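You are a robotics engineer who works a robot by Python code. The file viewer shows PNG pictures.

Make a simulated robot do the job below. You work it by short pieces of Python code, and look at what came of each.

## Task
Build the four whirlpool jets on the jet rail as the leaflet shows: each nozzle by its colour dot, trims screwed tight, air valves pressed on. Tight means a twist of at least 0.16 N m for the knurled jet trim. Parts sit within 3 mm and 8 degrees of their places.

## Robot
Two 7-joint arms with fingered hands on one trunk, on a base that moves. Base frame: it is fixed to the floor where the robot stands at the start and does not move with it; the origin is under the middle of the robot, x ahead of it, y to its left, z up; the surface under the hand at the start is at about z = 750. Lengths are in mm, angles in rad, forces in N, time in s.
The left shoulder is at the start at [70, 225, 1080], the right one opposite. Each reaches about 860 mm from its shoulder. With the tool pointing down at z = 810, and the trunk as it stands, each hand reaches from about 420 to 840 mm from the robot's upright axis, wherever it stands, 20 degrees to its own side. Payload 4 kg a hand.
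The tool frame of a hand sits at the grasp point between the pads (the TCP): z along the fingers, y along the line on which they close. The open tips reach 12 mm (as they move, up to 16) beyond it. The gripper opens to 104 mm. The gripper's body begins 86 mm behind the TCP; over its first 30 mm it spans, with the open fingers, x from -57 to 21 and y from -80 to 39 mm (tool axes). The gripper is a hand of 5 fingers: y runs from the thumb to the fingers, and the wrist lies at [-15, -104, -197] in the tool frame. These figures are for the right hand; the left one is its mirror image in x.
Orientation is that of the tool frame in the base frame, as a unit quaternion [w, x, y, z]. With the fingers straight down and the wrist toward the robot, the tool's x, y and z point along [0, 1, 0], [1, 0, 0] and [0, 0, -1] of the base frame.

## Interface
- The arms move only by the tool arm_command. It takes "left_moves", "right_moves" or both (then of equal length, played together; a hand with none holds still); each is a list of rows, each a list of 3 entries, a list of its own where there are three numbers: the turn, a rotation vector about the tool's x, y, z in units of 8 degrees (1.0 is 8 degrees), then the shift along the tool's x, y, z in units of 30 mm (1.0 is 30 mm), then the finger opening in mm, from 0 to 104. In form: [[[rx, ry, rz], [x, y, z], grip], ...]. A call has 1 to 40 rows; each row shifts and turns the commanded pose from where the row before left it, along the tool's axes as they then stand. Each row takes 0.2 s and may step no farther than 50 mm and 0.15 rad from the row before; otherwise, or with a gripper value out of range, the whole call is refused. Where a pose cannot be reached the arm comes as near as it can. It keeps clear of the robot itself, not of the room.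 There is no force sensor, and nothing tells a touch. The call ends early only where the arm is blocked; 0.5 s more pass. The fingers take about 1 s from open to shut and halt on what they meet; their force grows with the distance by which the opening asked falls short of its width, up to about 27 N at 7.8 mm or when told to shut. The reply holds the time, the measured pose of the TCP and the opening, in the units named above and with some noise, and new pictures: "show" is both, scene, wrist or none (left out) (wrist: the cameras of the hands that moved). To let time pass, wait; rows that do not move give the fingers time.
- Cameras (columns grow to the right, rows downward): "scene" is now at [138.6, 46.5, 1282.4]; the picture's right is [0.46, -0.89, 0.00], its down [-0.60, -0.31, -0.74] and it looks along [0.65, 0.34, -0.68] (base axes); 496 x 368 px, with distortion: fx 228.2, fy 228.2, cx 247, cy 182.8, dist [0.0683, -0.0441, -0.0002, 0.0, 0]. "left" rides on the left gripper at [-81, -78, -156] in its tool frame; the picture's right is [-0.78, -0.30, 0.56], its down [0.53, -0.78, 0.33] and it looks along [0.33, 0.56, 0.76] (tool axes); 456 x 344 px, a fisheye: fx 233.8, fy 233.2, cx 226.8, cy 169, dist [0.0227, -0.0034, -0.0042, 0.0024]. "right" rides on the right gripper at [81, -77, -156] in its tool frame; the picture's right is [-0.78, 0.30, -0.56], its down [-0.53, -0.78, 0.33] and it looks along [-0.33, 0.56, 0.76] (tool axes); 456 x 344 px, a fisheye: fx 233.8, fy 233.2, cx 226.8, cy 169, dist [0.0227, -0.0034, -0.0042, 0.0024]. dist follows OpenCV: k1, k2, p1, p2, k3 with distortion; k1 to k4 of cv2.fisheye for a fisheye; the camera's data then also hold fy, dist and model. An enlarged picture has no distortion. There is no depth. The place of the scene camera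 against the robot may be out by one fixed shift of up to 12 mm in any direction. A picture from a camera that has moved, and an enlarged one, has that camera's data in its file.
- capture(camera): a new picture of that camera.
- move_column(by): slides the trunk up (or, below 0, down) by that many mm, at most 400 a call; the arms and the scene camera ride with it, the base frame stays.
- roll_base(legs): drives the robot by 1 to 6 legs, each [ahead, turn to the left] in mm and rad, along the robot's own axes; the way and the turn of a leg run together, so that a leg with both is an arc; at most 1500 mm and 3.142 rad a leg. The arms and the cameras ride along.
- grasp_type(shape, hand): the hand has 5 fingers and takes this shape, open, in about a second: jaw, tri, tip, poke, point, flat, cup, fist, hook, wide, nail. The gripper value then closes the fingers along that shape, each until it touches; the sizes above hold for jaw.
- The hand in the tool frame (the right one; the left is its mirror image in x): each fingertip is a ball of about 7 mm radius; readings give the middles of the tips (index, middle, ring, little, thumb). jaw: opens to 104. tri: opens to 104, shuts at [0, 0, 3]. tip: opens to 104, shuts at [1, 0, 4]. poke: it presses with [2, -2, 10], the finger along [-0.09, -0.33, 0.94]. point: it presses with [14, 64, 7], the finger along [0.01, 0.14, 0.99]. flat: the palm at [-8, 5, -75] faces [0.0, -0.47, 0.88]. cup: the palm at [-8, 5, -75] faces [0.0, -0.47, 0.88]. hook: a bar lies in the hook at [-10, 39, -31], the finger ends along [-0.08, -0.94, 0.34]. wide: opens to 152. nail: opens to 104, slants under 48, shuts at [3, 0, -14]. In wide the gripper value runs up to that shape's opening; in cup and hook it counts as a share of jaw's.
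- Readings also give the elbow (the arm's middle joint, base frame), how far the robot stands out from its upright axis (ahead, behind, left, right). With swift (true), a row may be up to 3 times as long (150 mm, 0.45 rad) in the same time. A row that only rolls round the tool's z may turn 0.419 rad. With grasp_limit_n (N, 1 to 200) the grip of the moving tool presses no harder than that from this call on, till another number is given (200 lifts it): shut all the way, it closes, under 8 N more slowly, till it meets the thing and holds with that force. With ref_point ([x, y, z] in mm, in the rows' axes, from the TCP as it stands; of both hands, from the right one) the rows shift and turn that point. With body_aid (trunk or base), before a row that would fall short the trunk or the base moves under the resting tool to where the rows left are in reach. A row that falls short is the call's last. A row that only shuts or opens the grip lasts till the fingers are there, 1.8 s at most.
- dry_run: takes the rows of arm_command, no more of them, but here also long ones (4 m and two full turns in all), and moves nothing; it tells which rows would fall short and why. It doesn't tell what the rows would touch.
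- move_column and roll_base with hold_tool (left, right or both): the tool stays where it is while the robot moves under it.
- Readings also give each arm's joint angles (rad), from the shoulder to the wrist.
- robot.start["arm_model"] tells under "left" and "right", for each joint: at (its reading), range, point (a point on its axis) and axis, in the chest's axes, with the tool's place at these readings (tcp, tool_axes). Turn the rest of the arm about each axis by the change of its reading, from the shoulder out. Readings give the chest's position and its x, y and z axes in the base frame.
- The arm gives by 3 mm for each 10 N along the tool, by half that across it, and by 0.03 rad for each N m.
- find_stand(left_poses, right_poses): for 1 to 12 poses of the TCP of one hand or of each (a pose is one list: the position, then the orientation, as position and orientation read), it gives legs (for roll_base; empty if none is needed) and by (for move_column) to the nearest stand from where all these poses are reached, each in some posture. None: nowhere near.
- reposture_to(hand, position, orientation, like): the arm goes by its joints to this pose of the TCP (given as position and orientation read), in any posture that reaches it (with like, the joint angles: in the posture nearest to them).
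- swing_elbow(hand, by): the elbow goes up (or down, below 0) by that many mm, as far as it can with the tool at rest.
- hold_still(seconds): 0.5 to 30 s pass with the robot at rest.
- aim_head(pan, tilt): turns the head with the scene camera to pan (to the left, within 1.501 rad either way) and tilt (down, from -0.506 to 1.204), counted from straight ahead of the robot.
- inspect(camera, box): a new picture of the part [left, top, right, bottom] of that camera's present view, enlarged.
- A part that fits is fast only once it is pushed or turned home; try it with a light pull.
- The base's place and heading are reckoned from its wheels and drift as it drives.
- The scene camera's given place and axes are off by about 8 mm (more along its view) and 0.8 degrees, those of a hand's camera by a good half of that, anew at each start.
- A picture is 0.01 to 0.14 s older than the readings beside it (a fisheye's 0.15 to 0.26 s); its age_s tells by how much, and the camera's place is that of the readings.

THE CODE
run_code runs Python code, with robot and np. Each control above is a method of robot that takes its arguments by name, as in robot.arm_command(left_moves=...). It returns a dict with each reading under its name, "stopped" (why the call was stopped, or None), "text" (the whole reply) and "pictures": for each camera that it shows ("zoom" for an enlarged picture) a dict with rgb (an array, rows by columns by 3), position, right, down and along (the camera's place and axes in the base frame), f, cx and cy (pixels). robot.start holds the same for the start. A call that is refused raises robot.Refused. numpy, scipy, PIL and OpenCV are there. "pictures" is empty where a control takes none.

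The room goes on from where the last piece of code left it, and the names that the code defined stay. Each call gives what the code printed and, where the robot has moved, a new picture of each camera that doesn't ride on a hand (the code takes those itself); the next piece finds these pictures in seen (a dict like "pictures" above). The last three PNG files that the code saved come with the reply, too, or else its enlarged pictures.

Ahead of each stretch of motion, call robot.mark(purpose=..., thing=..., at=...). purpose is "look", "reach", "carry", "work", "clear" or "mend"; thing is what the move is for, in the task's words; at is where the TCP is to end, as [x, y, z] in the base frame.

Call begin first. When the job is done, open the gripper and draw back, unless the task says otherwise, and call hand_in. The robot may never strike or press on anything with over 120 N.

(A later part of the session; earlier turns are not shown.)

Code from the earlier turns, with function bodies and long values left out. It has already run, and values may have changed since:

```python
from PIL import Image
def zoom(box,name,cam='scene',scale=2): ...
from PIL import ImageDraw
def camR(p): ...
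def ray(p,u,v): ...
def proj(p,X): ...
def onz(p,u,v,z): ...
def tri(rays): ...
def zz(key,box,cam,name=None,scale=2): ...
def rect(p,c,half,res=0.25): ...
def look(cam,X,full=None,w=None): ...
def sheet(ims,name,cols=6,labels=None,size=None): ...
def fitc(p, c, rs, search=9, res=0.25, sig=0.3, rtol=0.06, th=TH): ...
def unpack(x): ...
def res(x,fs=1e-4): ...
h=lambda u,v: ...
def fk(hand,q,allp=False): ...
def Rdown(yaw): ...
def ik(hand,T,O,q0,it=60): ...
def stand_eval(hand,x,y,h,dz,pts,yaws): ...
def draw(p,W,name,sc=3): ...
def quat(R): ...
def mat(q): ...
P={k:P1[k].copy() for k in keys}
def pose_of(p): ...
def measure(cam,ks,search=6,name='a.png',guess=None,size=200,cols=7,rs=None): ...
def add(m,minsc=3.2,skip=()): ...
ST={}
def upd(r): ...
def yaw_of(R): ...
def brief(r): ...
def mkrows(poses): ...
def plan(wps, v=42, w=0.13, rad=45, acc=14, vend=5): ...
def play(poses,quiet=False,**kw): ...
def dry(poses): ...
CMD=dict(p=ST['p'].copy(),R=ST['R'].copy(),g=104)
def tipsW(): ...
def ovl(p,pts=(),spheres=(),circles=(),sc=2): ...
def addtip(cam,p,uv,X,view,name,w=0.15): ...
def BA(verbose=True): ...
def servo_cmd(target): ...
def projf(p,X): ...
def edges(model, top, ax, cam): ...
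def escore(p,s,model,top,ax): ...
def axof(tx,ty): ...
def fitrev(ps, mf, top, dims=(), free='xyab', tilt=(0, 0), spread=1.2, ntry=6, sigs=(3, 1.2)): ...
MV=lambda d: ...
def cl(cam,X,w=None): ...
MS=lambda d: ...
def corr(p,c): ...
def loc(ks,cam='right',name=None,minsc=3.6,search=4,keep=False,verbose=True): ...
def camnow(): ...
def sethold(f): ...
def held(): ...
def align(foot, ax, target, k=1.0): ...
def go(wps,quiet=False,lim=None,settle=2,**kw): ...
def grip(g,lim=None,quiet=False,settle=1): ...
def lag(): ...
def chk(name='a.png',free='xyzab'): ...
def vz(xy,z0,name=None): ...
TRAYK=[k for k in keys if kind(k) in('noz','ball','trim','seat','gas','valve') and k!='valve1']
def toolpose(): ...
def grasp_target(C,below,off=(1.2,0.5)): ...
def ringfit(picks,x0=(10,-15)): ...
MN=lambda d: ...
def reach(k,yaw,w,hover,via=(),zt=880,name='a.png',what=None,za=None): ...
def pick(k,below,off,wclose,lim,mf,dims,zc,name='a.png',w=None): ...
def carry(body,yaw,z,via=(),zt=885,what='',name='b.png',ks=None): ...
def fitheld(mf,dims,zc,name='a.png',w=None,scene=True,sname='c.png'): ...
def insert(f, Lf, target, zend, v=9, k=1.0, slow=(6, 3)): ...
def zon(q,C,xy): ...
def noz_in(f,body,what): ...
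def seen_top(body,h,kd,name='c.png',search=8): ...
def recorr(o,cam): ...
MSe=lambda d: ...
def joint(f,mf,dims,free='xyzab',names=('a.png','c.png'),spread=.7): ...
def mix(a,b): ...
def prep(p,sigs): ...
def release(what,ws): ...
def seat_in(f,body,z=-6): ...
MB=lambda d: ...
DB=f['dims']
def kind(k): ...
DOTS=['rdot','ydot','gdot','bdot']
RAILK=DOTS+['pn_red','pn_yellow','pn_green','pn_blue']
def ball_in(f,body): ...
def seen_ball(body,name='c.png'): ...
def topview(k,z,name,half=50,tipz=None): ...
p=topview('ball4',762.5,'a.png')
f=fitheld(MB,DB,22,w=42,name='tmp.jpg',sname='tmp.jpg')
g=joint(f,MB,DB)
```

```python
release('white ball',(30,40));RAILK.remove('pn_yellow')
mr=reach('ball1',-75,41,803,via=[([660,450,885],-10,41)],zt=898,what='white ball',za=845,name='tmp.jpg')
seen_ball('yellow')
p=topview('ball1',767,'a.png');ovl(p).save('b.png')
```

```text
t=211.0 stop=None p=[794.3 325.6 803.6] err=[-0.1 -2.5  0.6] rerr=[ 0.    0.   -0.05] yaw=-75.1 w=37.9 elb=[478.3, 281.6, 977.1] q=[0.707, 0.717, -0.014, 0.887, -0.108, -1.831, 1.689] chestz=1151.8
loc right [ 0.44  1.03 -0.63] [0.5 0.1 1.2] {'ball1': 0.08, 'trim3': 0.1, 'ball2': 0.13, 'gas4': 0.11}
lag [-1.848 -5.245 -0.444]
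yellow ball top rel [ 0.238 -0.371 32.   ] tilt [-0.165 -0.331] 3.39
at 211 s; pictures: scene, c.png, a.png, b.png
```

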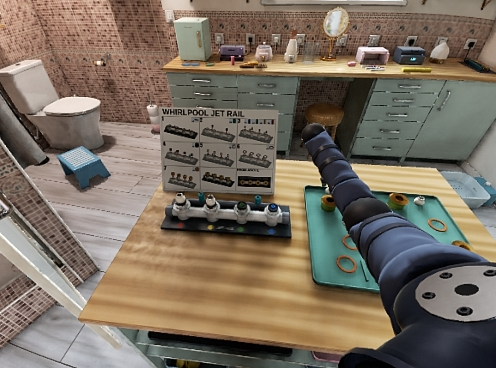

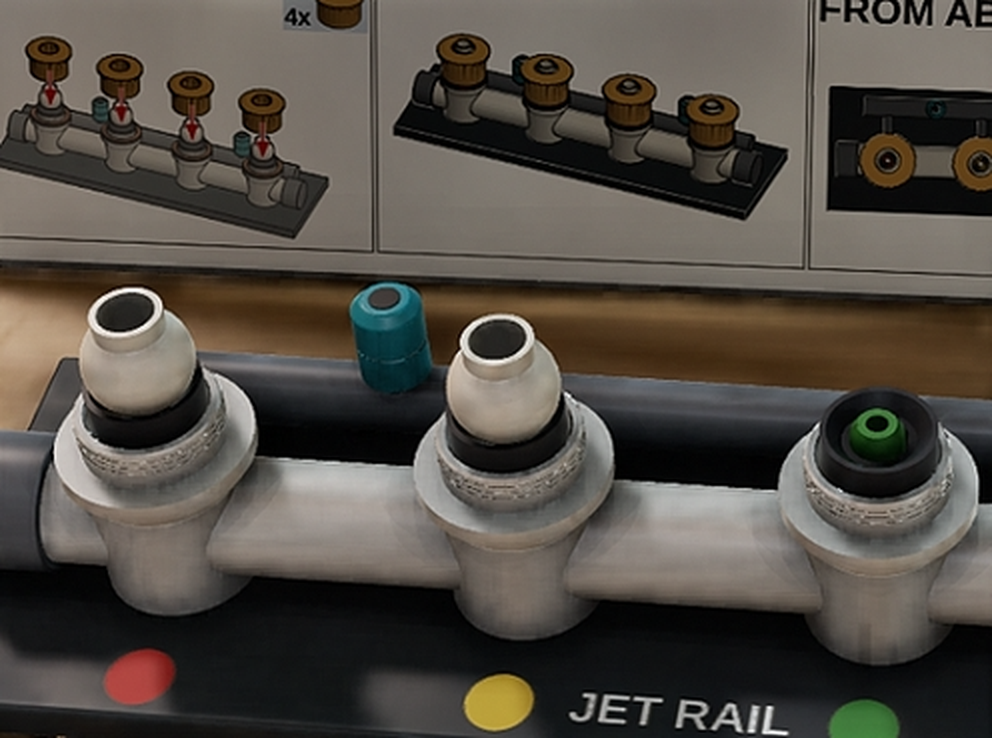

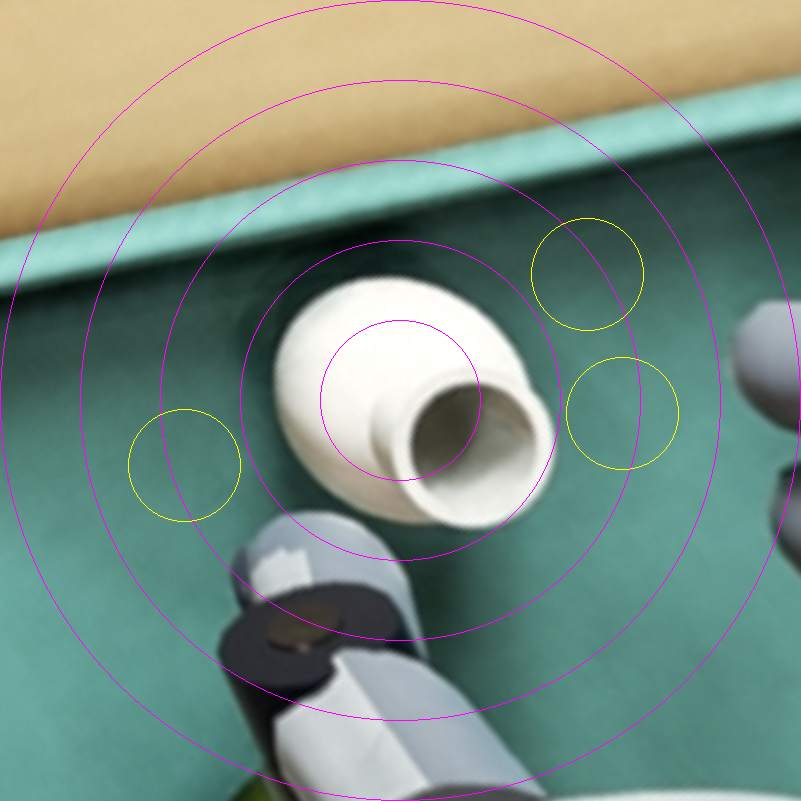

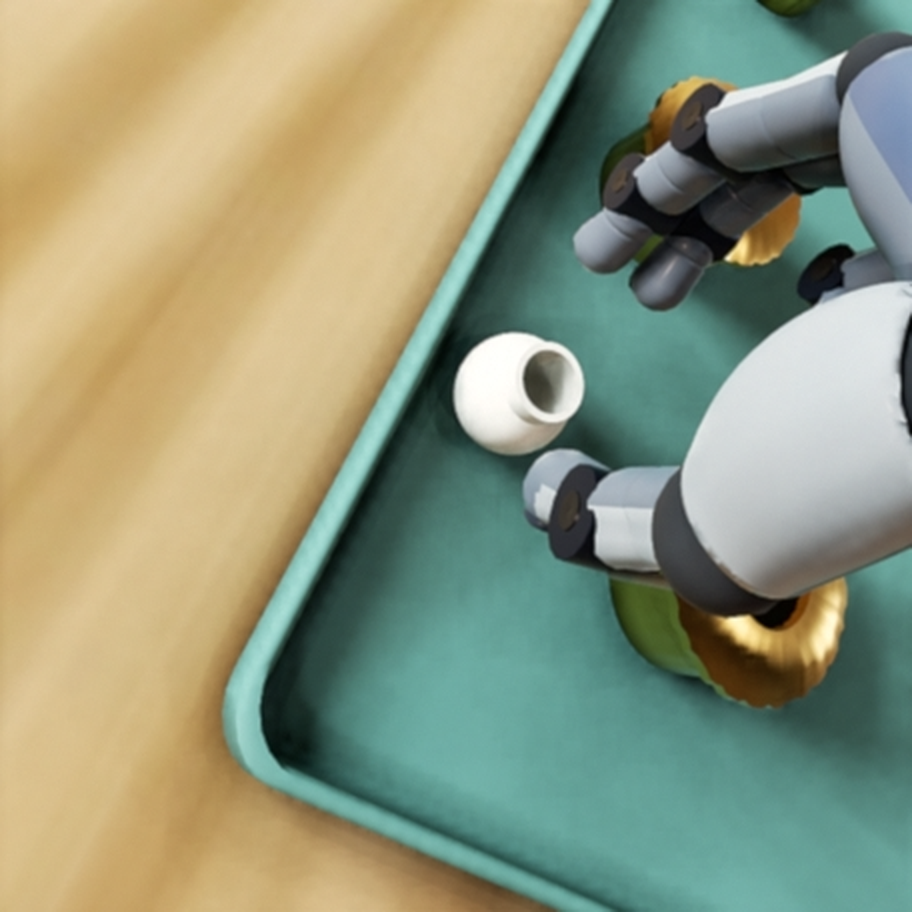

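```python
f=pick('ball1',13.3,(0.6,0.),37,6,MB,DB,12,name='tmp.jpg',w=38)
assert f['sc']>1.0 and np.abs(f['tilt']).max()<7
mr=carry('green',50,860,via=[([680,420,878],-15,None)],zt=880,what='white ball')
f=fitheld(MB,DB,22,w=42,name='tmp.jpg',sname='tmp.jpg');g=joint(f,MB,DB)
```

```text
corr [  1.568   2.902 -33.809]
t=213.6 stop=None p=[796.8 328.2 768.5] err=[ 0.9 -2.8 -0.7] rerr=[ 0.    0.   -0.05] yaw=-75.1 w=19.7 elb=[472.3, 290.0, 972.3] q=[0.717, 0.682, -0.024, 0.777, -0.124, -1.733, 1.726] chestz=1151.8
[[8.9, 17.3, 4.2], [-8.4, 18.0, 5.0], [0.3, -19.6, 3.6]]
moved [-0.276 -0.078  0.   ] tilt [-0.559 -0.768] sc 2.52 lag [-1.071 -5.004 -2.305]
in tool [ -0.212   0.135 -15.011]
t=218.8 stop=None p=[568.9 585.9 860.6] err=[ 1.3 -2.5  0.6] rerr=[ 0.07 -0.15  0.12] yaw=50.1 w=20.5 elb=[446.0, 216.1, 936.1] q=[0.386, 0.778, -0.246, 1.918, 0.611, -1.431, 0.473] chestz=1151.7
loc right [0.79 0.11 0.6 ] [-0.5  2.7  0.2] {'rdot': 0.05, 'ydot': 0.13, 'gdot': 0.09, 'bdot': 0.1, 'pn_blue': 0.13}
lag [ 1.449  0.001 -1.199]
shift [-1.013 -0.103  0.   ] top [567.301 586.54  875.608] tilt [-1.008  0.864] was [0.797 0.049] sc 2.07
joint [567.036 586.475 876.036] [-0.264 -0.065  0.428] tilt [-0.865  0.571] [ 7.326  9.142 14.48  16.647  5.649] 1.9
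at 219 s; pictures: scene, b.png, a.png, c.png
```

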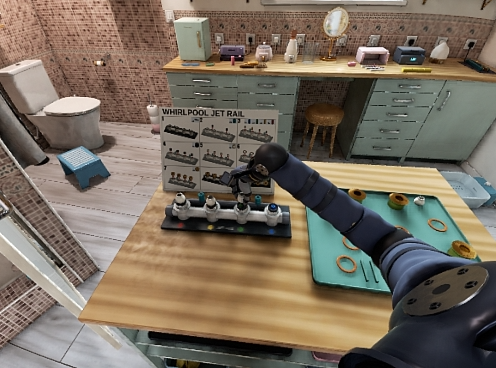

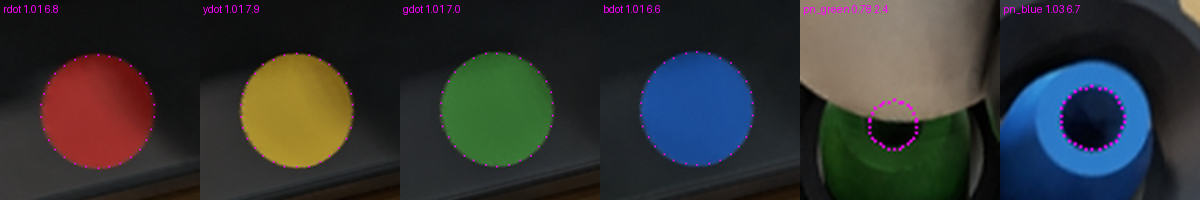

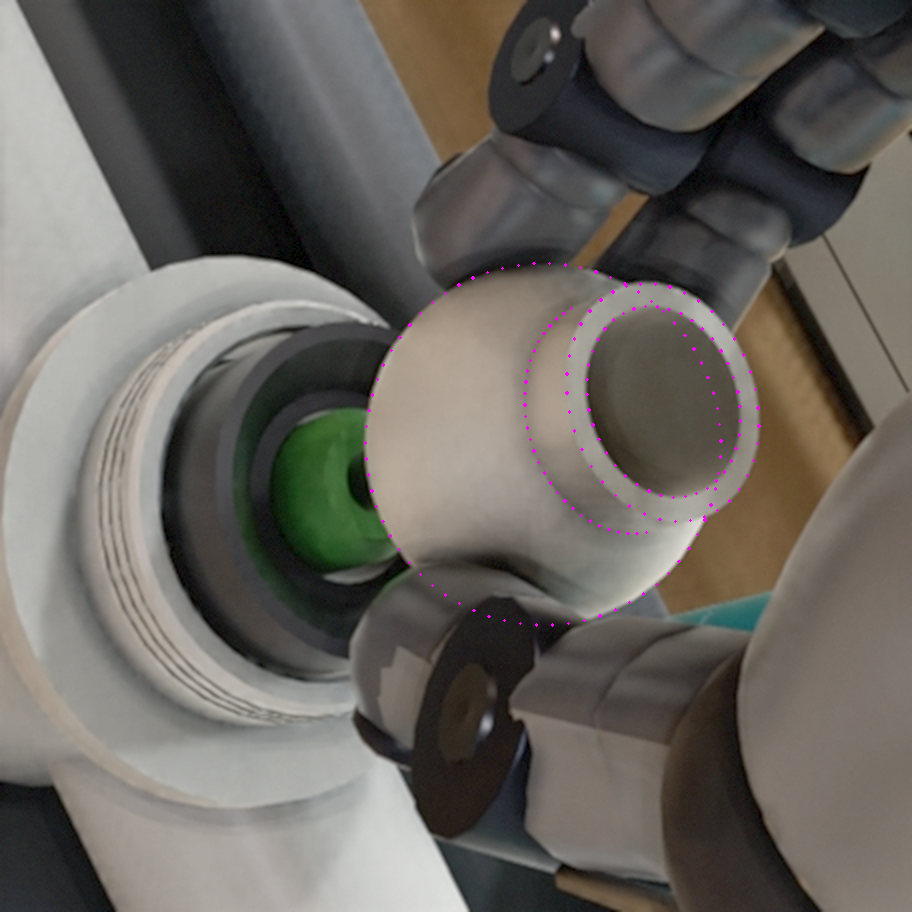

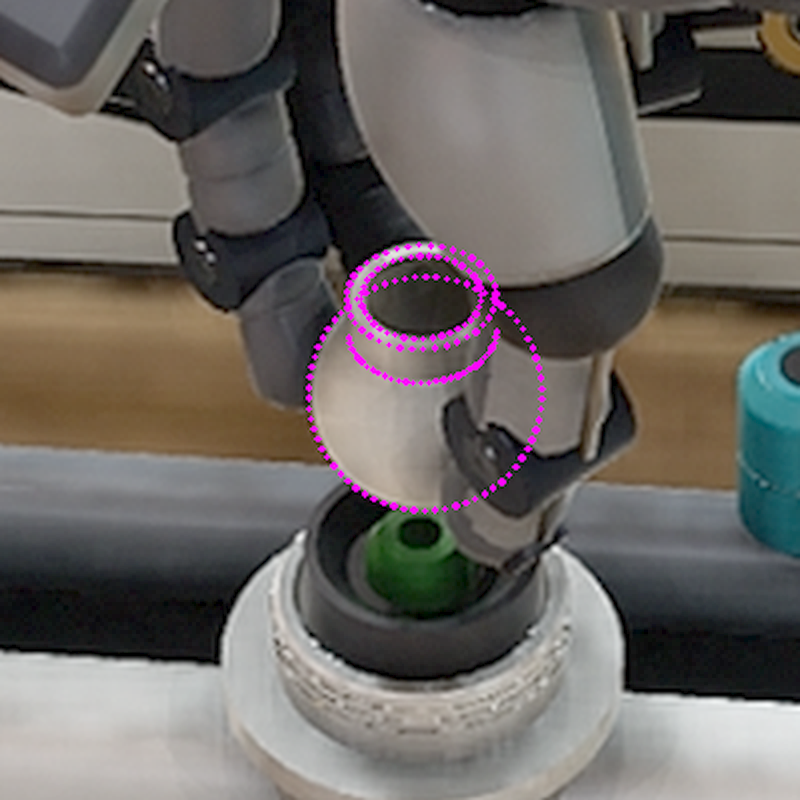

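```python
ball_in(mix(f,g),'green')
for yaw in(-40,-50,-60):
    X=P['ball2'];ps=plan([(np.r_[CMD['p'][:2],898],None,None),([680,350,880],5,41),(np.r_[X[:2],845],yaw,41),(np.r_[X[:2],768],yaw,41)]);print(yaw,len(ps),dry(ps)[:260])
```

```text
move [ -0.963   1.108 -18.867]
t=220.3 stop=None p=[567.3 588.2 840.4] err=[ 0.7 -1.3 -0.7] rerr=[ 0.1  -0.38  0.01] yaw=50.0 w=20.5 elb=[436.8, 210.4, 935.8] q=[0.344, 0.766, -0.243, 1.899, 0.599, -1.374, 0.471] chestz=1151.8
dlag [-0.916 -0.585 -0.196] top shift [ 0.003 -0.038  0.   ] top rel [-0.706 -0.332 32.293] tilt [-0.52  -0.311] 1.9055870053923285
-40 21 every row is in reach
right fingertips at the last pose, as now bent (base frame): [[857.0, 30.0, 765.0], [848.0, 15.0, 765.0], [819.0, 17.0, 834.0], [811.0, 9.0, 839.0], [825.0, 45.0, 766.0]]
-50 22 every row is in reach
right fingertips at the last pose, as now bent (base frame): [[856.0, 27.0, 764.0], [845.0, 14.0, 764.0], [817.0, 21.0, 833.0], [807.0, 14.0, 838.0], [827.0, 48.0, 765.0]]
-60 22 every row is in reach
right fingertips at the last pose, as now bent (base frame): [[855.0, 24.0, 764.0], [841.0, 13.0, 764.0], [815.0, 25.0, 833.0], [804.0, 20.0, 838.0], [830.0, 49.0, 765.0]]
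at 220 s; pictures: scene, b.png
```

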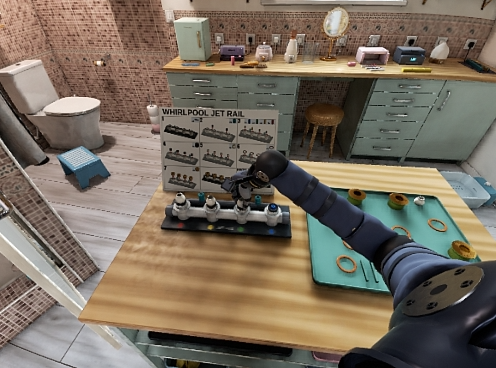

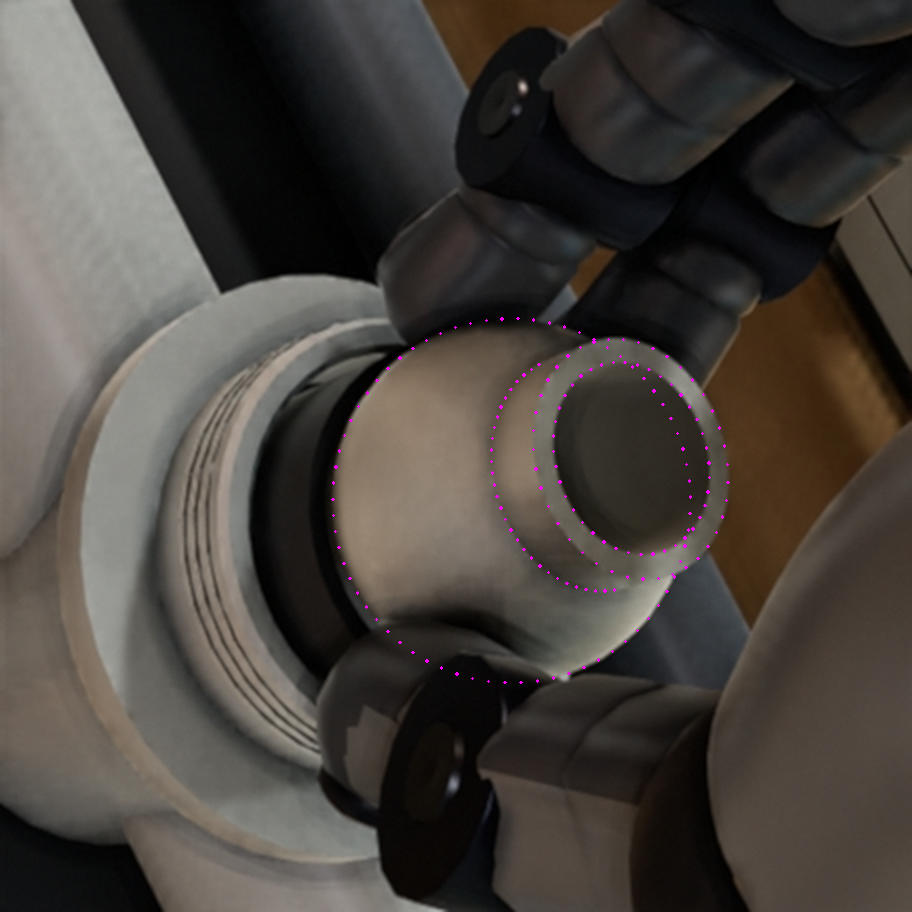

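```python
release('white ball',(30,40));RAILK.remove('pn_green')
mr=reach('ball2',-43,41,803,via=[([680,350,880],5,41)],zt=898,what='white ball',za=845,name='tmp.jpg')
seen_ball('green')
p=topview('ball2',767,'a.png');ovl(p).save('b.png')
```

```text
t=227.6 stop=None p=[838.4  32.6 801.1] err=[-1.4 -3.4 -1.9] rerr=[-0.27 -0.24  0.29] yaw=-42.7 w=38.1 elb=[445.2, 101.7, 999.9] q=[-0.037, 1.056, 0.635, 0.855, 0.33, -1.159, 0.857] chestz=1151.3
loc right [1.2  0.17 0.03] [-0.2 -3.8 -0.8] {'trim3': 0.18, 'ball2': 0.21, 'gas4': 0.1}
lag [-1.311 -5.564 -3.156]
green ball top rel [-0.317 -0.469 32.   ] tilt [-0.093 -0.037] 3.46
at 228 s; pictures: scene, c.png, a.png, b.png
```

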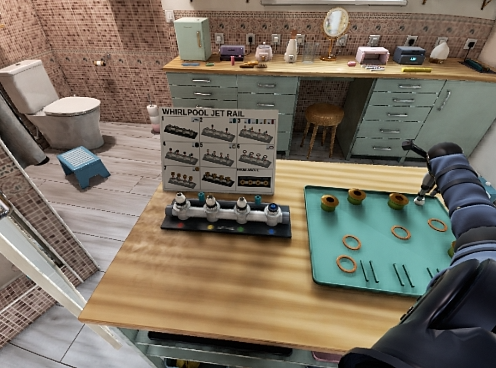

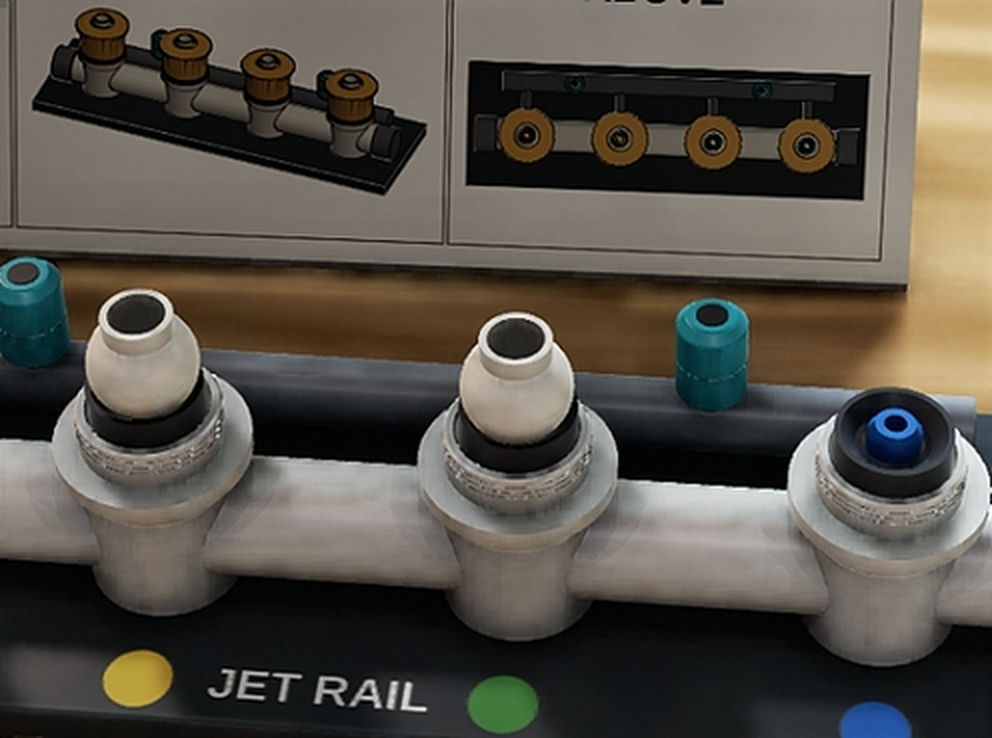

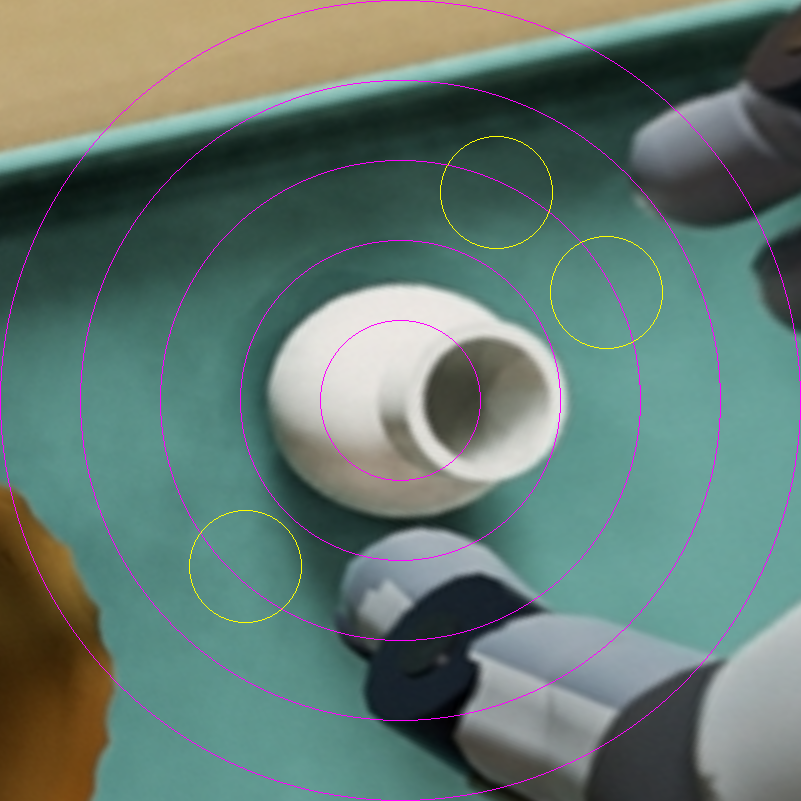

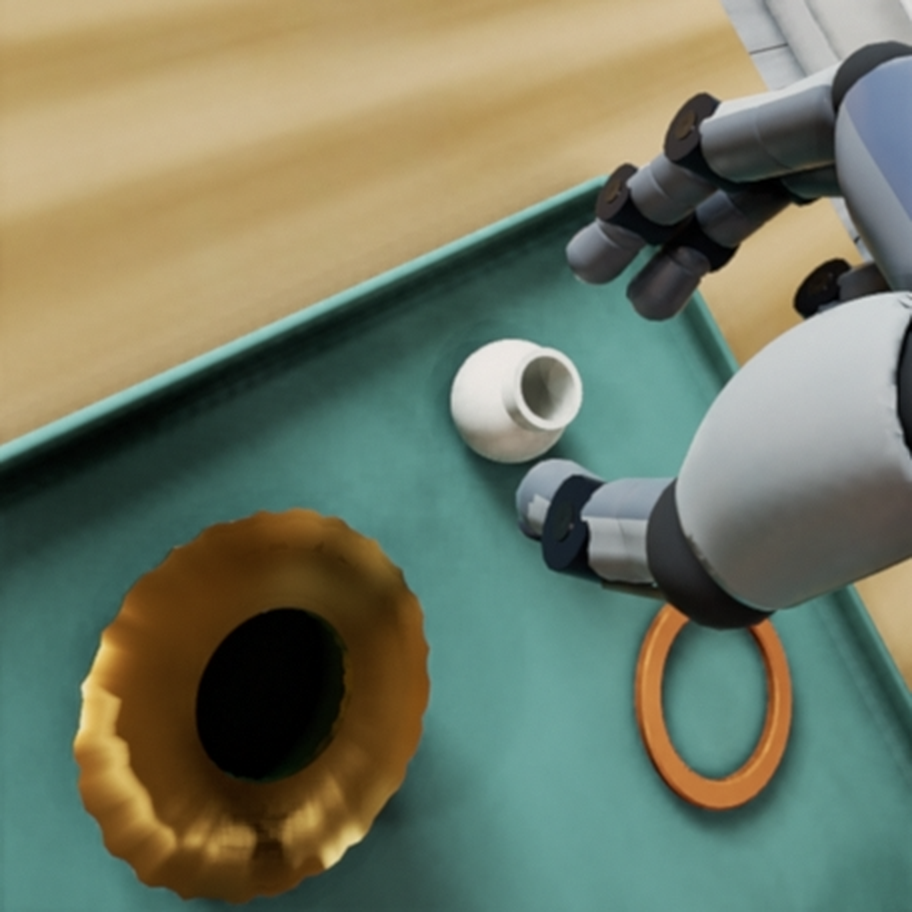

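```python
f=pick('ball2',13.0,(0.3,0.),37,6,MB,DB,12,name='tmp.jpg',w=38)
assert f['sc']>1.0 and np.abs(f['tilt']).max()<7
mr=carry('blue',48,860,via=[([700,280,872],5,None)],zt=880,what='white ball')
f=fitheld(MB,DB,22,w=42,name='tmp.jpg',sname='tmp.jpg');g=joint(f,MB,DB)
```

```text
corr [  0.877   3.84  -30.83 ]
t=230.0 stop=None p=[840.   37.4 771.6] err=[-0.7 -2.4 -0.6] rerr=[-0.27 -0.24  0.29] yaw=-42.7 w=22.4 elb=[443.2, 110.4, 991.4] q=[0.023, 1.028, 0.572, 0.782, 0.304, -1.086, 0.873] chestz=1151.3
[[9.1, 17.7, 3.8], [-8.7, 18.6, 3.5], [0.8, -18.0, 2.4]]
moved [-0.54   0.442  0.   ] tilt [ 0.509 -0.165] sc 2.38 lag [-1.169 -4.481 -3.375]
in tool [  0.361   0.098 -12.679]
t=234.4 stop=None p=[589.8 493.1 858.5] err=[-1.  -2.  -1.5] rerr=[ 0.32 -0.12  0.16] yaw=48.2 w=20.9 elb=[432.1, 125.2, 965.1] q=[0.024, 0.956, 0.075, 2.026, 0.768, -1.316, 0.433] chestz=1151.4
loc right [-0.1  -0.12  0.57] [-1.3  2.5 -0.3] {'rdot': 0.04, 'ydot': 0.03, 'gdot': 0.02, 'bdot': 0.03}
lag [ 0.476 -1.575 -2.167]
shift [-0.503  0.404  0.   ] top [589.286 493.338 872.075] tilt [0.723 1.063] was [0.32  0.417] sc 2.65
joint [588.923 493.347 872.587] [-0.363  0.009  0.513] tilt [0.771 1.074] [ 7.326  9.142 14.48  16.647  5.649] 2.6
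at 234 s; pictures: scene, b.png, a.png, c.png
```

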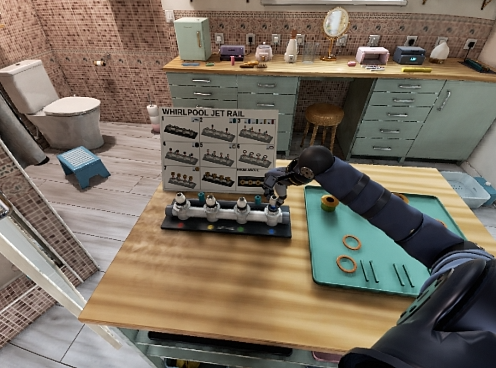

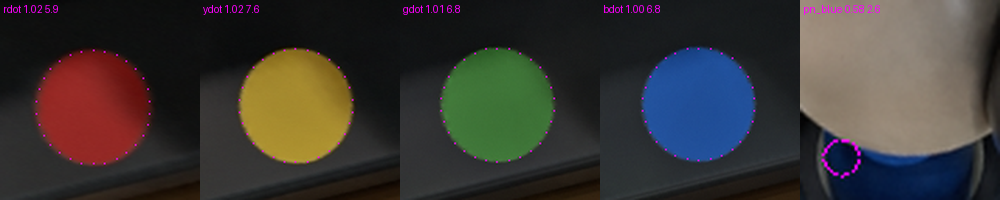

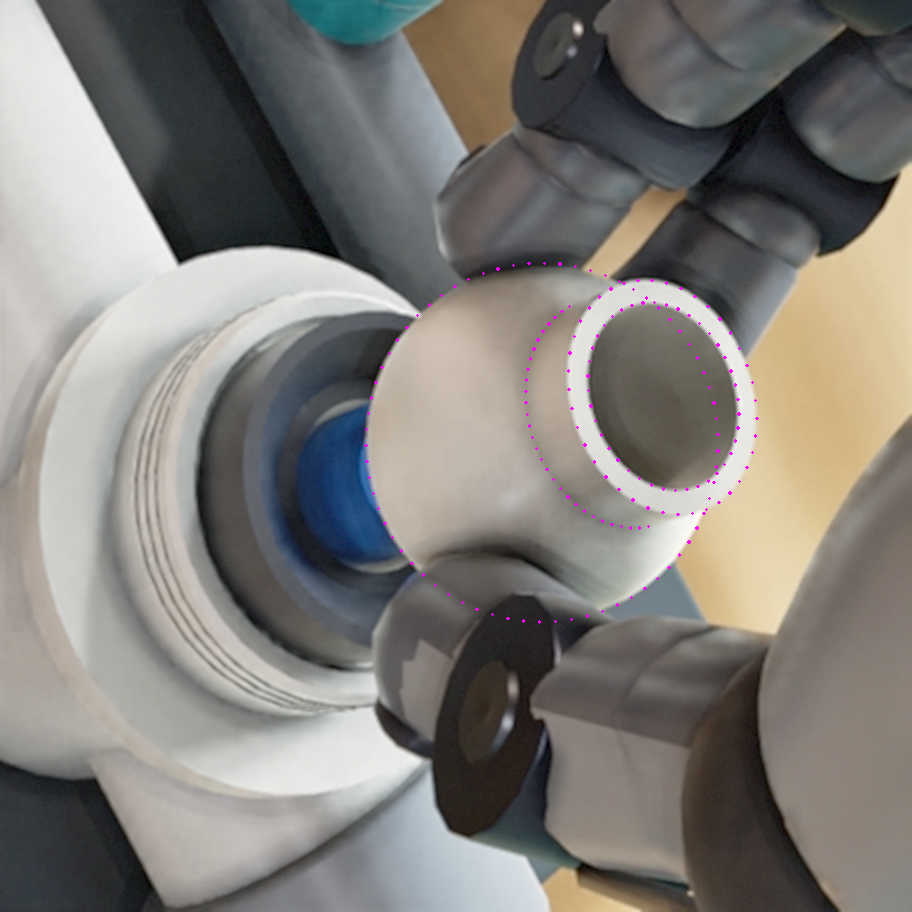

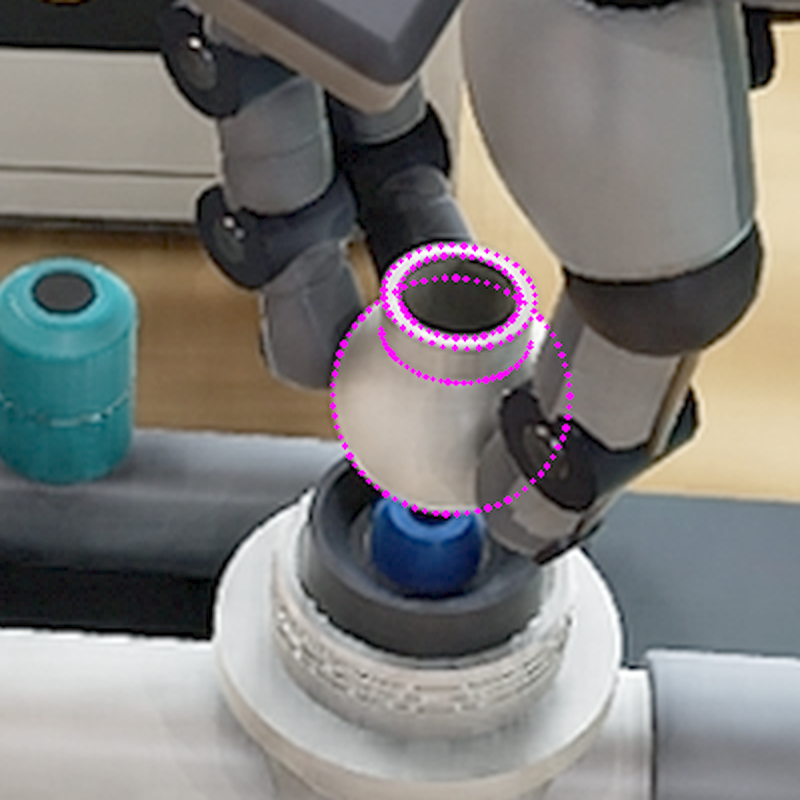

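```python
ball_in(mix(f,g),'blue')
release('white ball',(30,40));RAILK=list(DOTS)
mr=reach('gas1',40,59,785,via=[([590,400,880],44,50)],zt=896,what='orange gasket',za=830,name='tmp.jpg')
seen_ball('blue')
C=measure('right',['gas1'],search=3,name=None)['gas1']['C']
MG=lambda d:[('c',d[0],0,'all',70),('c',d[1],0,'all',70),('c',d[0]+.3,-d[2],'near',50),('c',d[1]-.3,-d[2],'far',50)]
p=cl('right',C,w=50);f=fitrev(p,MG,C,dims=[25.2,19.8,3],free='xy012',spread=.4);print(f['top']-C,f['dims'],f['sc']);DG=f['dims'];f['ims'][0].save('b.png');print(ST['tips'])
T=tipsW();loc(TRAYK+DOTS,'scene');ovl(cl('scene',ST['p']-[0,0,10]),T[[0,1,4]],[(T[j],7) for j in(0,1,4)]).save('a.png')
```

```text
move [  0.781   1.02  -15.337]
t=235.9 stop=None p=[591.2 493.1 843.8] err=[-0.4 -3.1 -0.9] rerr=[-0.16 -0.09  0.16] yaw=48.2 w=20.9 elb=[421.9, 120.3, 960.0] q=[-0.012, 0.934, 0.073, 2.018, 0.728, -1.262, 0.426] chestz=1151.4
dlag [-0.332  1.362  0.227] top shift [ 0.091 -0.071  0.   ] top rel [-0.075  0.417 32.695] tilt [0.197 0.095] 2.442061442147358
t=240.6 stop=None p=[594.1 248.8 786.7] err=[-0.7 -1.9  1.7] rerr=[-0.04 -0.36  0.2 ] yaw=40.2 w=57.5 elb=[254.8, 22.5, 931.5] q=[-0.688, 0.559, 0.885, 2.004, 0.976, -1.127, -0.171] chestz=1151.4
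loc right [ 0.81 -0.94  0.25] [1.1 2.5 1.5] {'trim1': 0.05, 'gas1': 0.11, 'gas2': 0.05, 'gas3': 0.04}
lag [ 0.986 -1.548 -1.384]
blue ball top rel [ 0.344 -0.131 32.   ] tilt [-0.591 -0.156] 3.27
[-0.037 -0.076  0.   ] [25.451 19.502 -0.599] 3.34586929531176
[[  7.9  35.9   3.7]
 [ -9.1  36.    5.1]
 [-24.8  -7.2 -55. ]
 [-36.2  -8.2 -62. ]
 [  0.4 -36.9   3.1]]
loc scene [ 0.37  0.45 -0.06] [ 1.4 -1.3 -0.6] {'trim1': 0.12, 'gas1': 0.04, 'gas2': 0.06, 'trim2': 0.11, 'trim3': 0.11, 'gas3': 0.34, 'rdot': 0.06, 'ydot': 0.07, 'gdot': 0.07, 'bdot': 0.02}
at 241 s; pictures: scene, c.png, b.png, a.png
```

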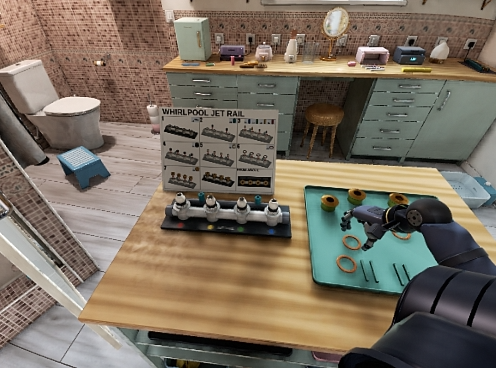

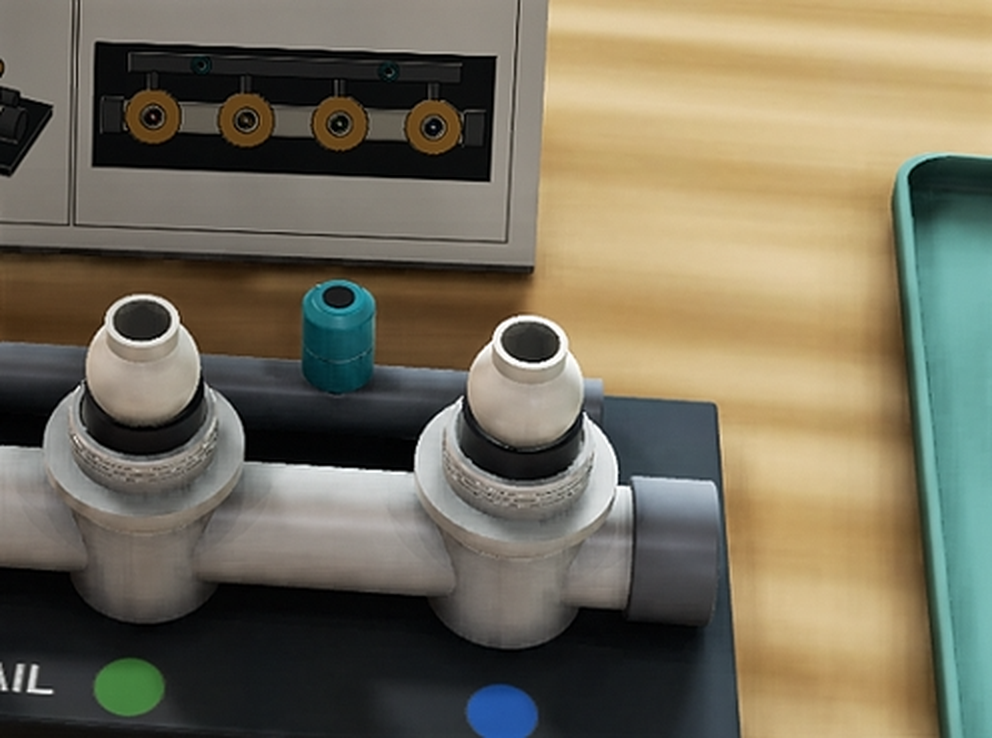

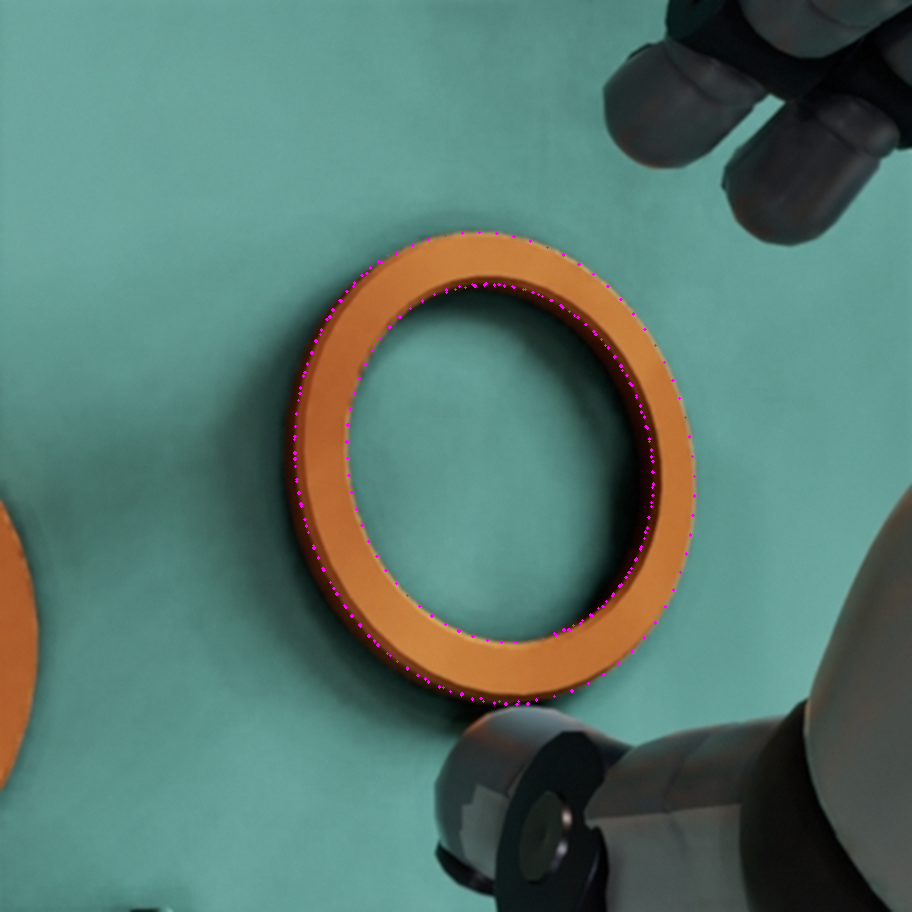

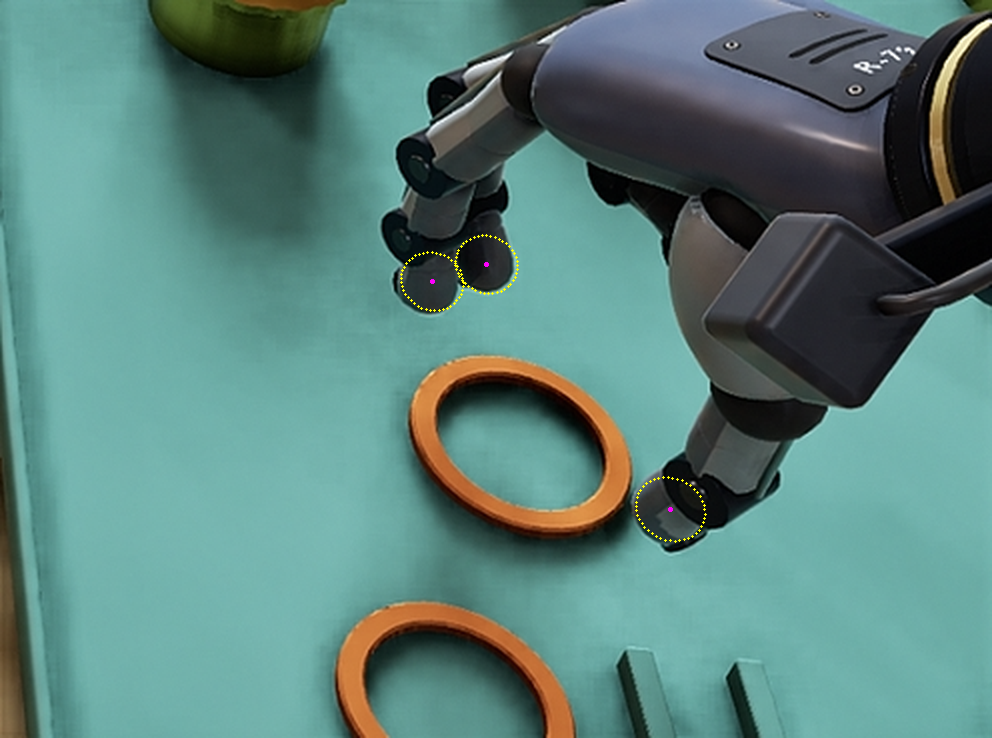

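```python
MG=lambda d:[('c',d[0],0,'all',70),('c',d[1],0,'all',70)];DG=np.array([25.25,19.75])
def gpick(k,below=-6.9,lim=5,wpre=54):
    C=measure('right',[k],search=3,name=None)[k]['C'];X=grasp_target(C,below,(0.3,0.));print('corr',X-CMD['p']);l0=lag()
    go([(X+[0,0,8],None,wpre+1),(X,None,wpre)],v=8,rad=4,vend=2,settle=2);
    loc(TRAYK,verbose=False);tp,tR=toolpose();print('down: dlag',lag()-l0,'tcp',tp-C,ST['tips'][[0,1,4]].tolist())
    return C
C=gpick('gas1')
ovl(cl('scene',ST['p']-[0,0,10])).crop((296,169,696,569)).resize((800,800),Image.LANCZOS).save('a.png')
```

```text
corr [ -0.292   1.861 -20.382]
t=242.3 stop=None p=[595.1 250.1 766.7] err=[ 0.6 -2.5  2.1] rerr=[-0.04 -0.36  0.2 ] yaw=40.2 w=53.5 elb=[249.2, 28.4, 929.4] q=[-0.674, 0.543, 0.843, 1.97, 0.951, -1.086, -0.192] chestz=1151.4
down: dlag [-0.003  0.263  1.694] tcp [0.149 0.141 8.553] [[9.6, 34.3, 2.7], [-9.2, 34.0, 3.9], [-0.7, -33.5, 3.6]]
at 242 s; pictures: scene, a.png
```

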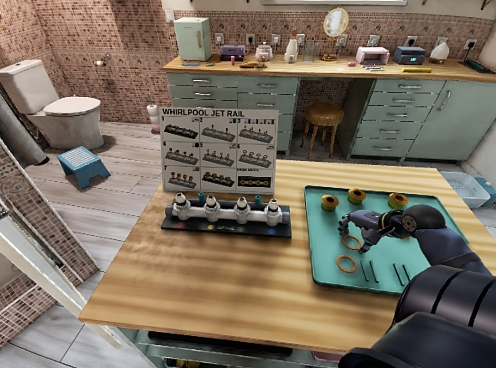

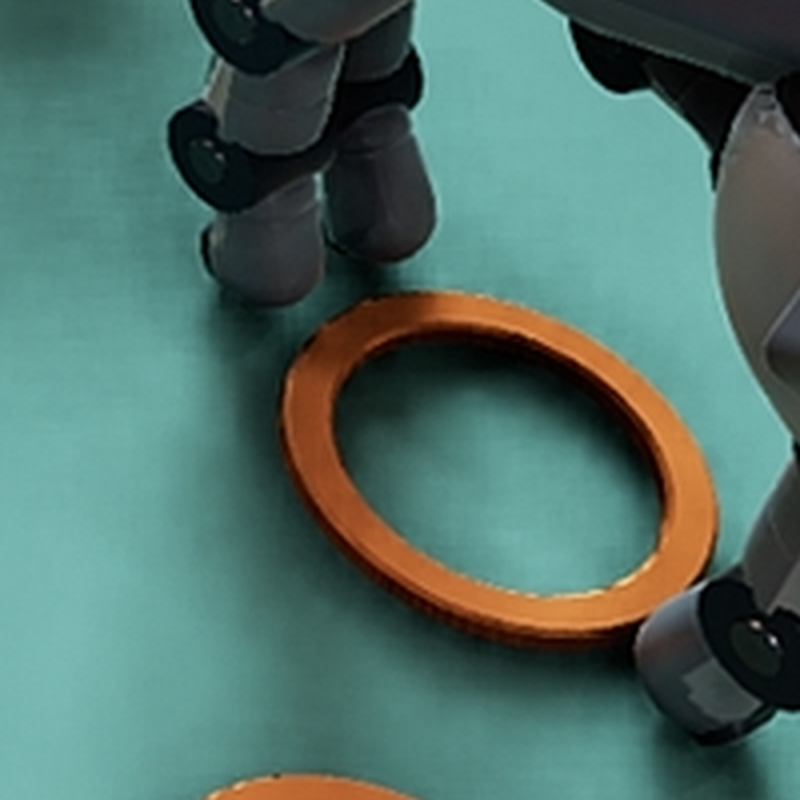

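```python
loc(TRAYK+DOTS,'scene',verbose=False);tp,tR=toolpose();T=tp+ST['tips']@tR.T
ims=[]
for j in(0,1,4):
    ps_=[cl('right',T[j]),cl('scene',T[j])]
    h=fitrev(ps_,lambda d:[('s',d[0],0)],T[j],dims=[7 if j<4 else 7.8],free='xyz0',spread=.6,sigs=(2,1));print(j,h['top'],h['dims'],'bottom',h['top'][2]-h['dims'][0],'in tool',tR.T@(h['top']-tp),round(h['sc'],2))
    ims+=[h['ims'][0].crop((256,256,656,656)),h['ims'][1].crop((416,289,576,449)).resize((400,400),Image.LANCZOS)]
sheet(ims[::2]+ims[1::2],'a.png',3)
```

```text
0 [616.705 279.79  760.521] [7.151] bottom 753.3708008310334 in tool [ 7.964 35.325  6.744] 1.27
1 [624.845 266.356 764.403] [6.565] bottom 757.8377597992111 in tool [-7.564 32.894  2.9  ] 1.44
4 [568.099 229.312 764.59 ] [7.578] bottom 757.0126450250182 in tool [  0.802 -34.351   2.151] 1.35
at 242 s; pictures: a.png
```

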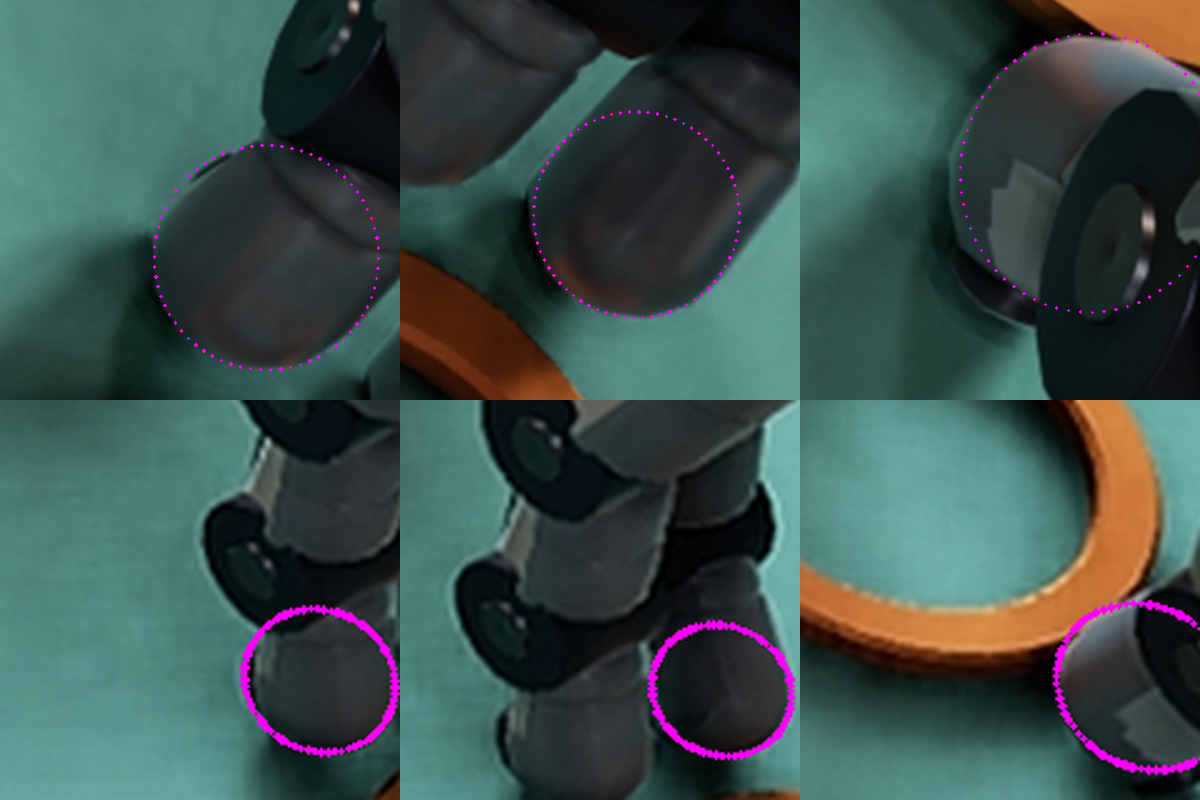

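```python
grip(0,lim=5);print(ST['tips'][[0,1,4]].tolist())
loc(TRAYK,verbose=False);p=cl('right',C,w=55);f=fitrev(p,MG,C,dims=DG,free='xy');print(f['top']-C,f['sc'],lag());f['ims'][0].save('a.png');sethold(f)
```

```text
t=243.2 stop=None p=[595.  249.5 767.1] err=[ 0.5 -3.1  2.5] rerr=[-0.1  -0.21  0.2 ] yaw=40.2 w=43.0 elb=[250.0, 28.1, 926.4] q=[-0.674, 0.543, 0.843, 1.97, 0.951, -1.087, -0.19] chestz=1152.1
[[7.5, 25.5, 3.9], [-9.6, 25.1, 4.2], [1.1, -33.5, 2.4]]
[-2.089 -1.726  0.   ] 2.965468864306774 [ 0.992 -1.382  1.048]
at 243 s; pictures: scene, a.png
```

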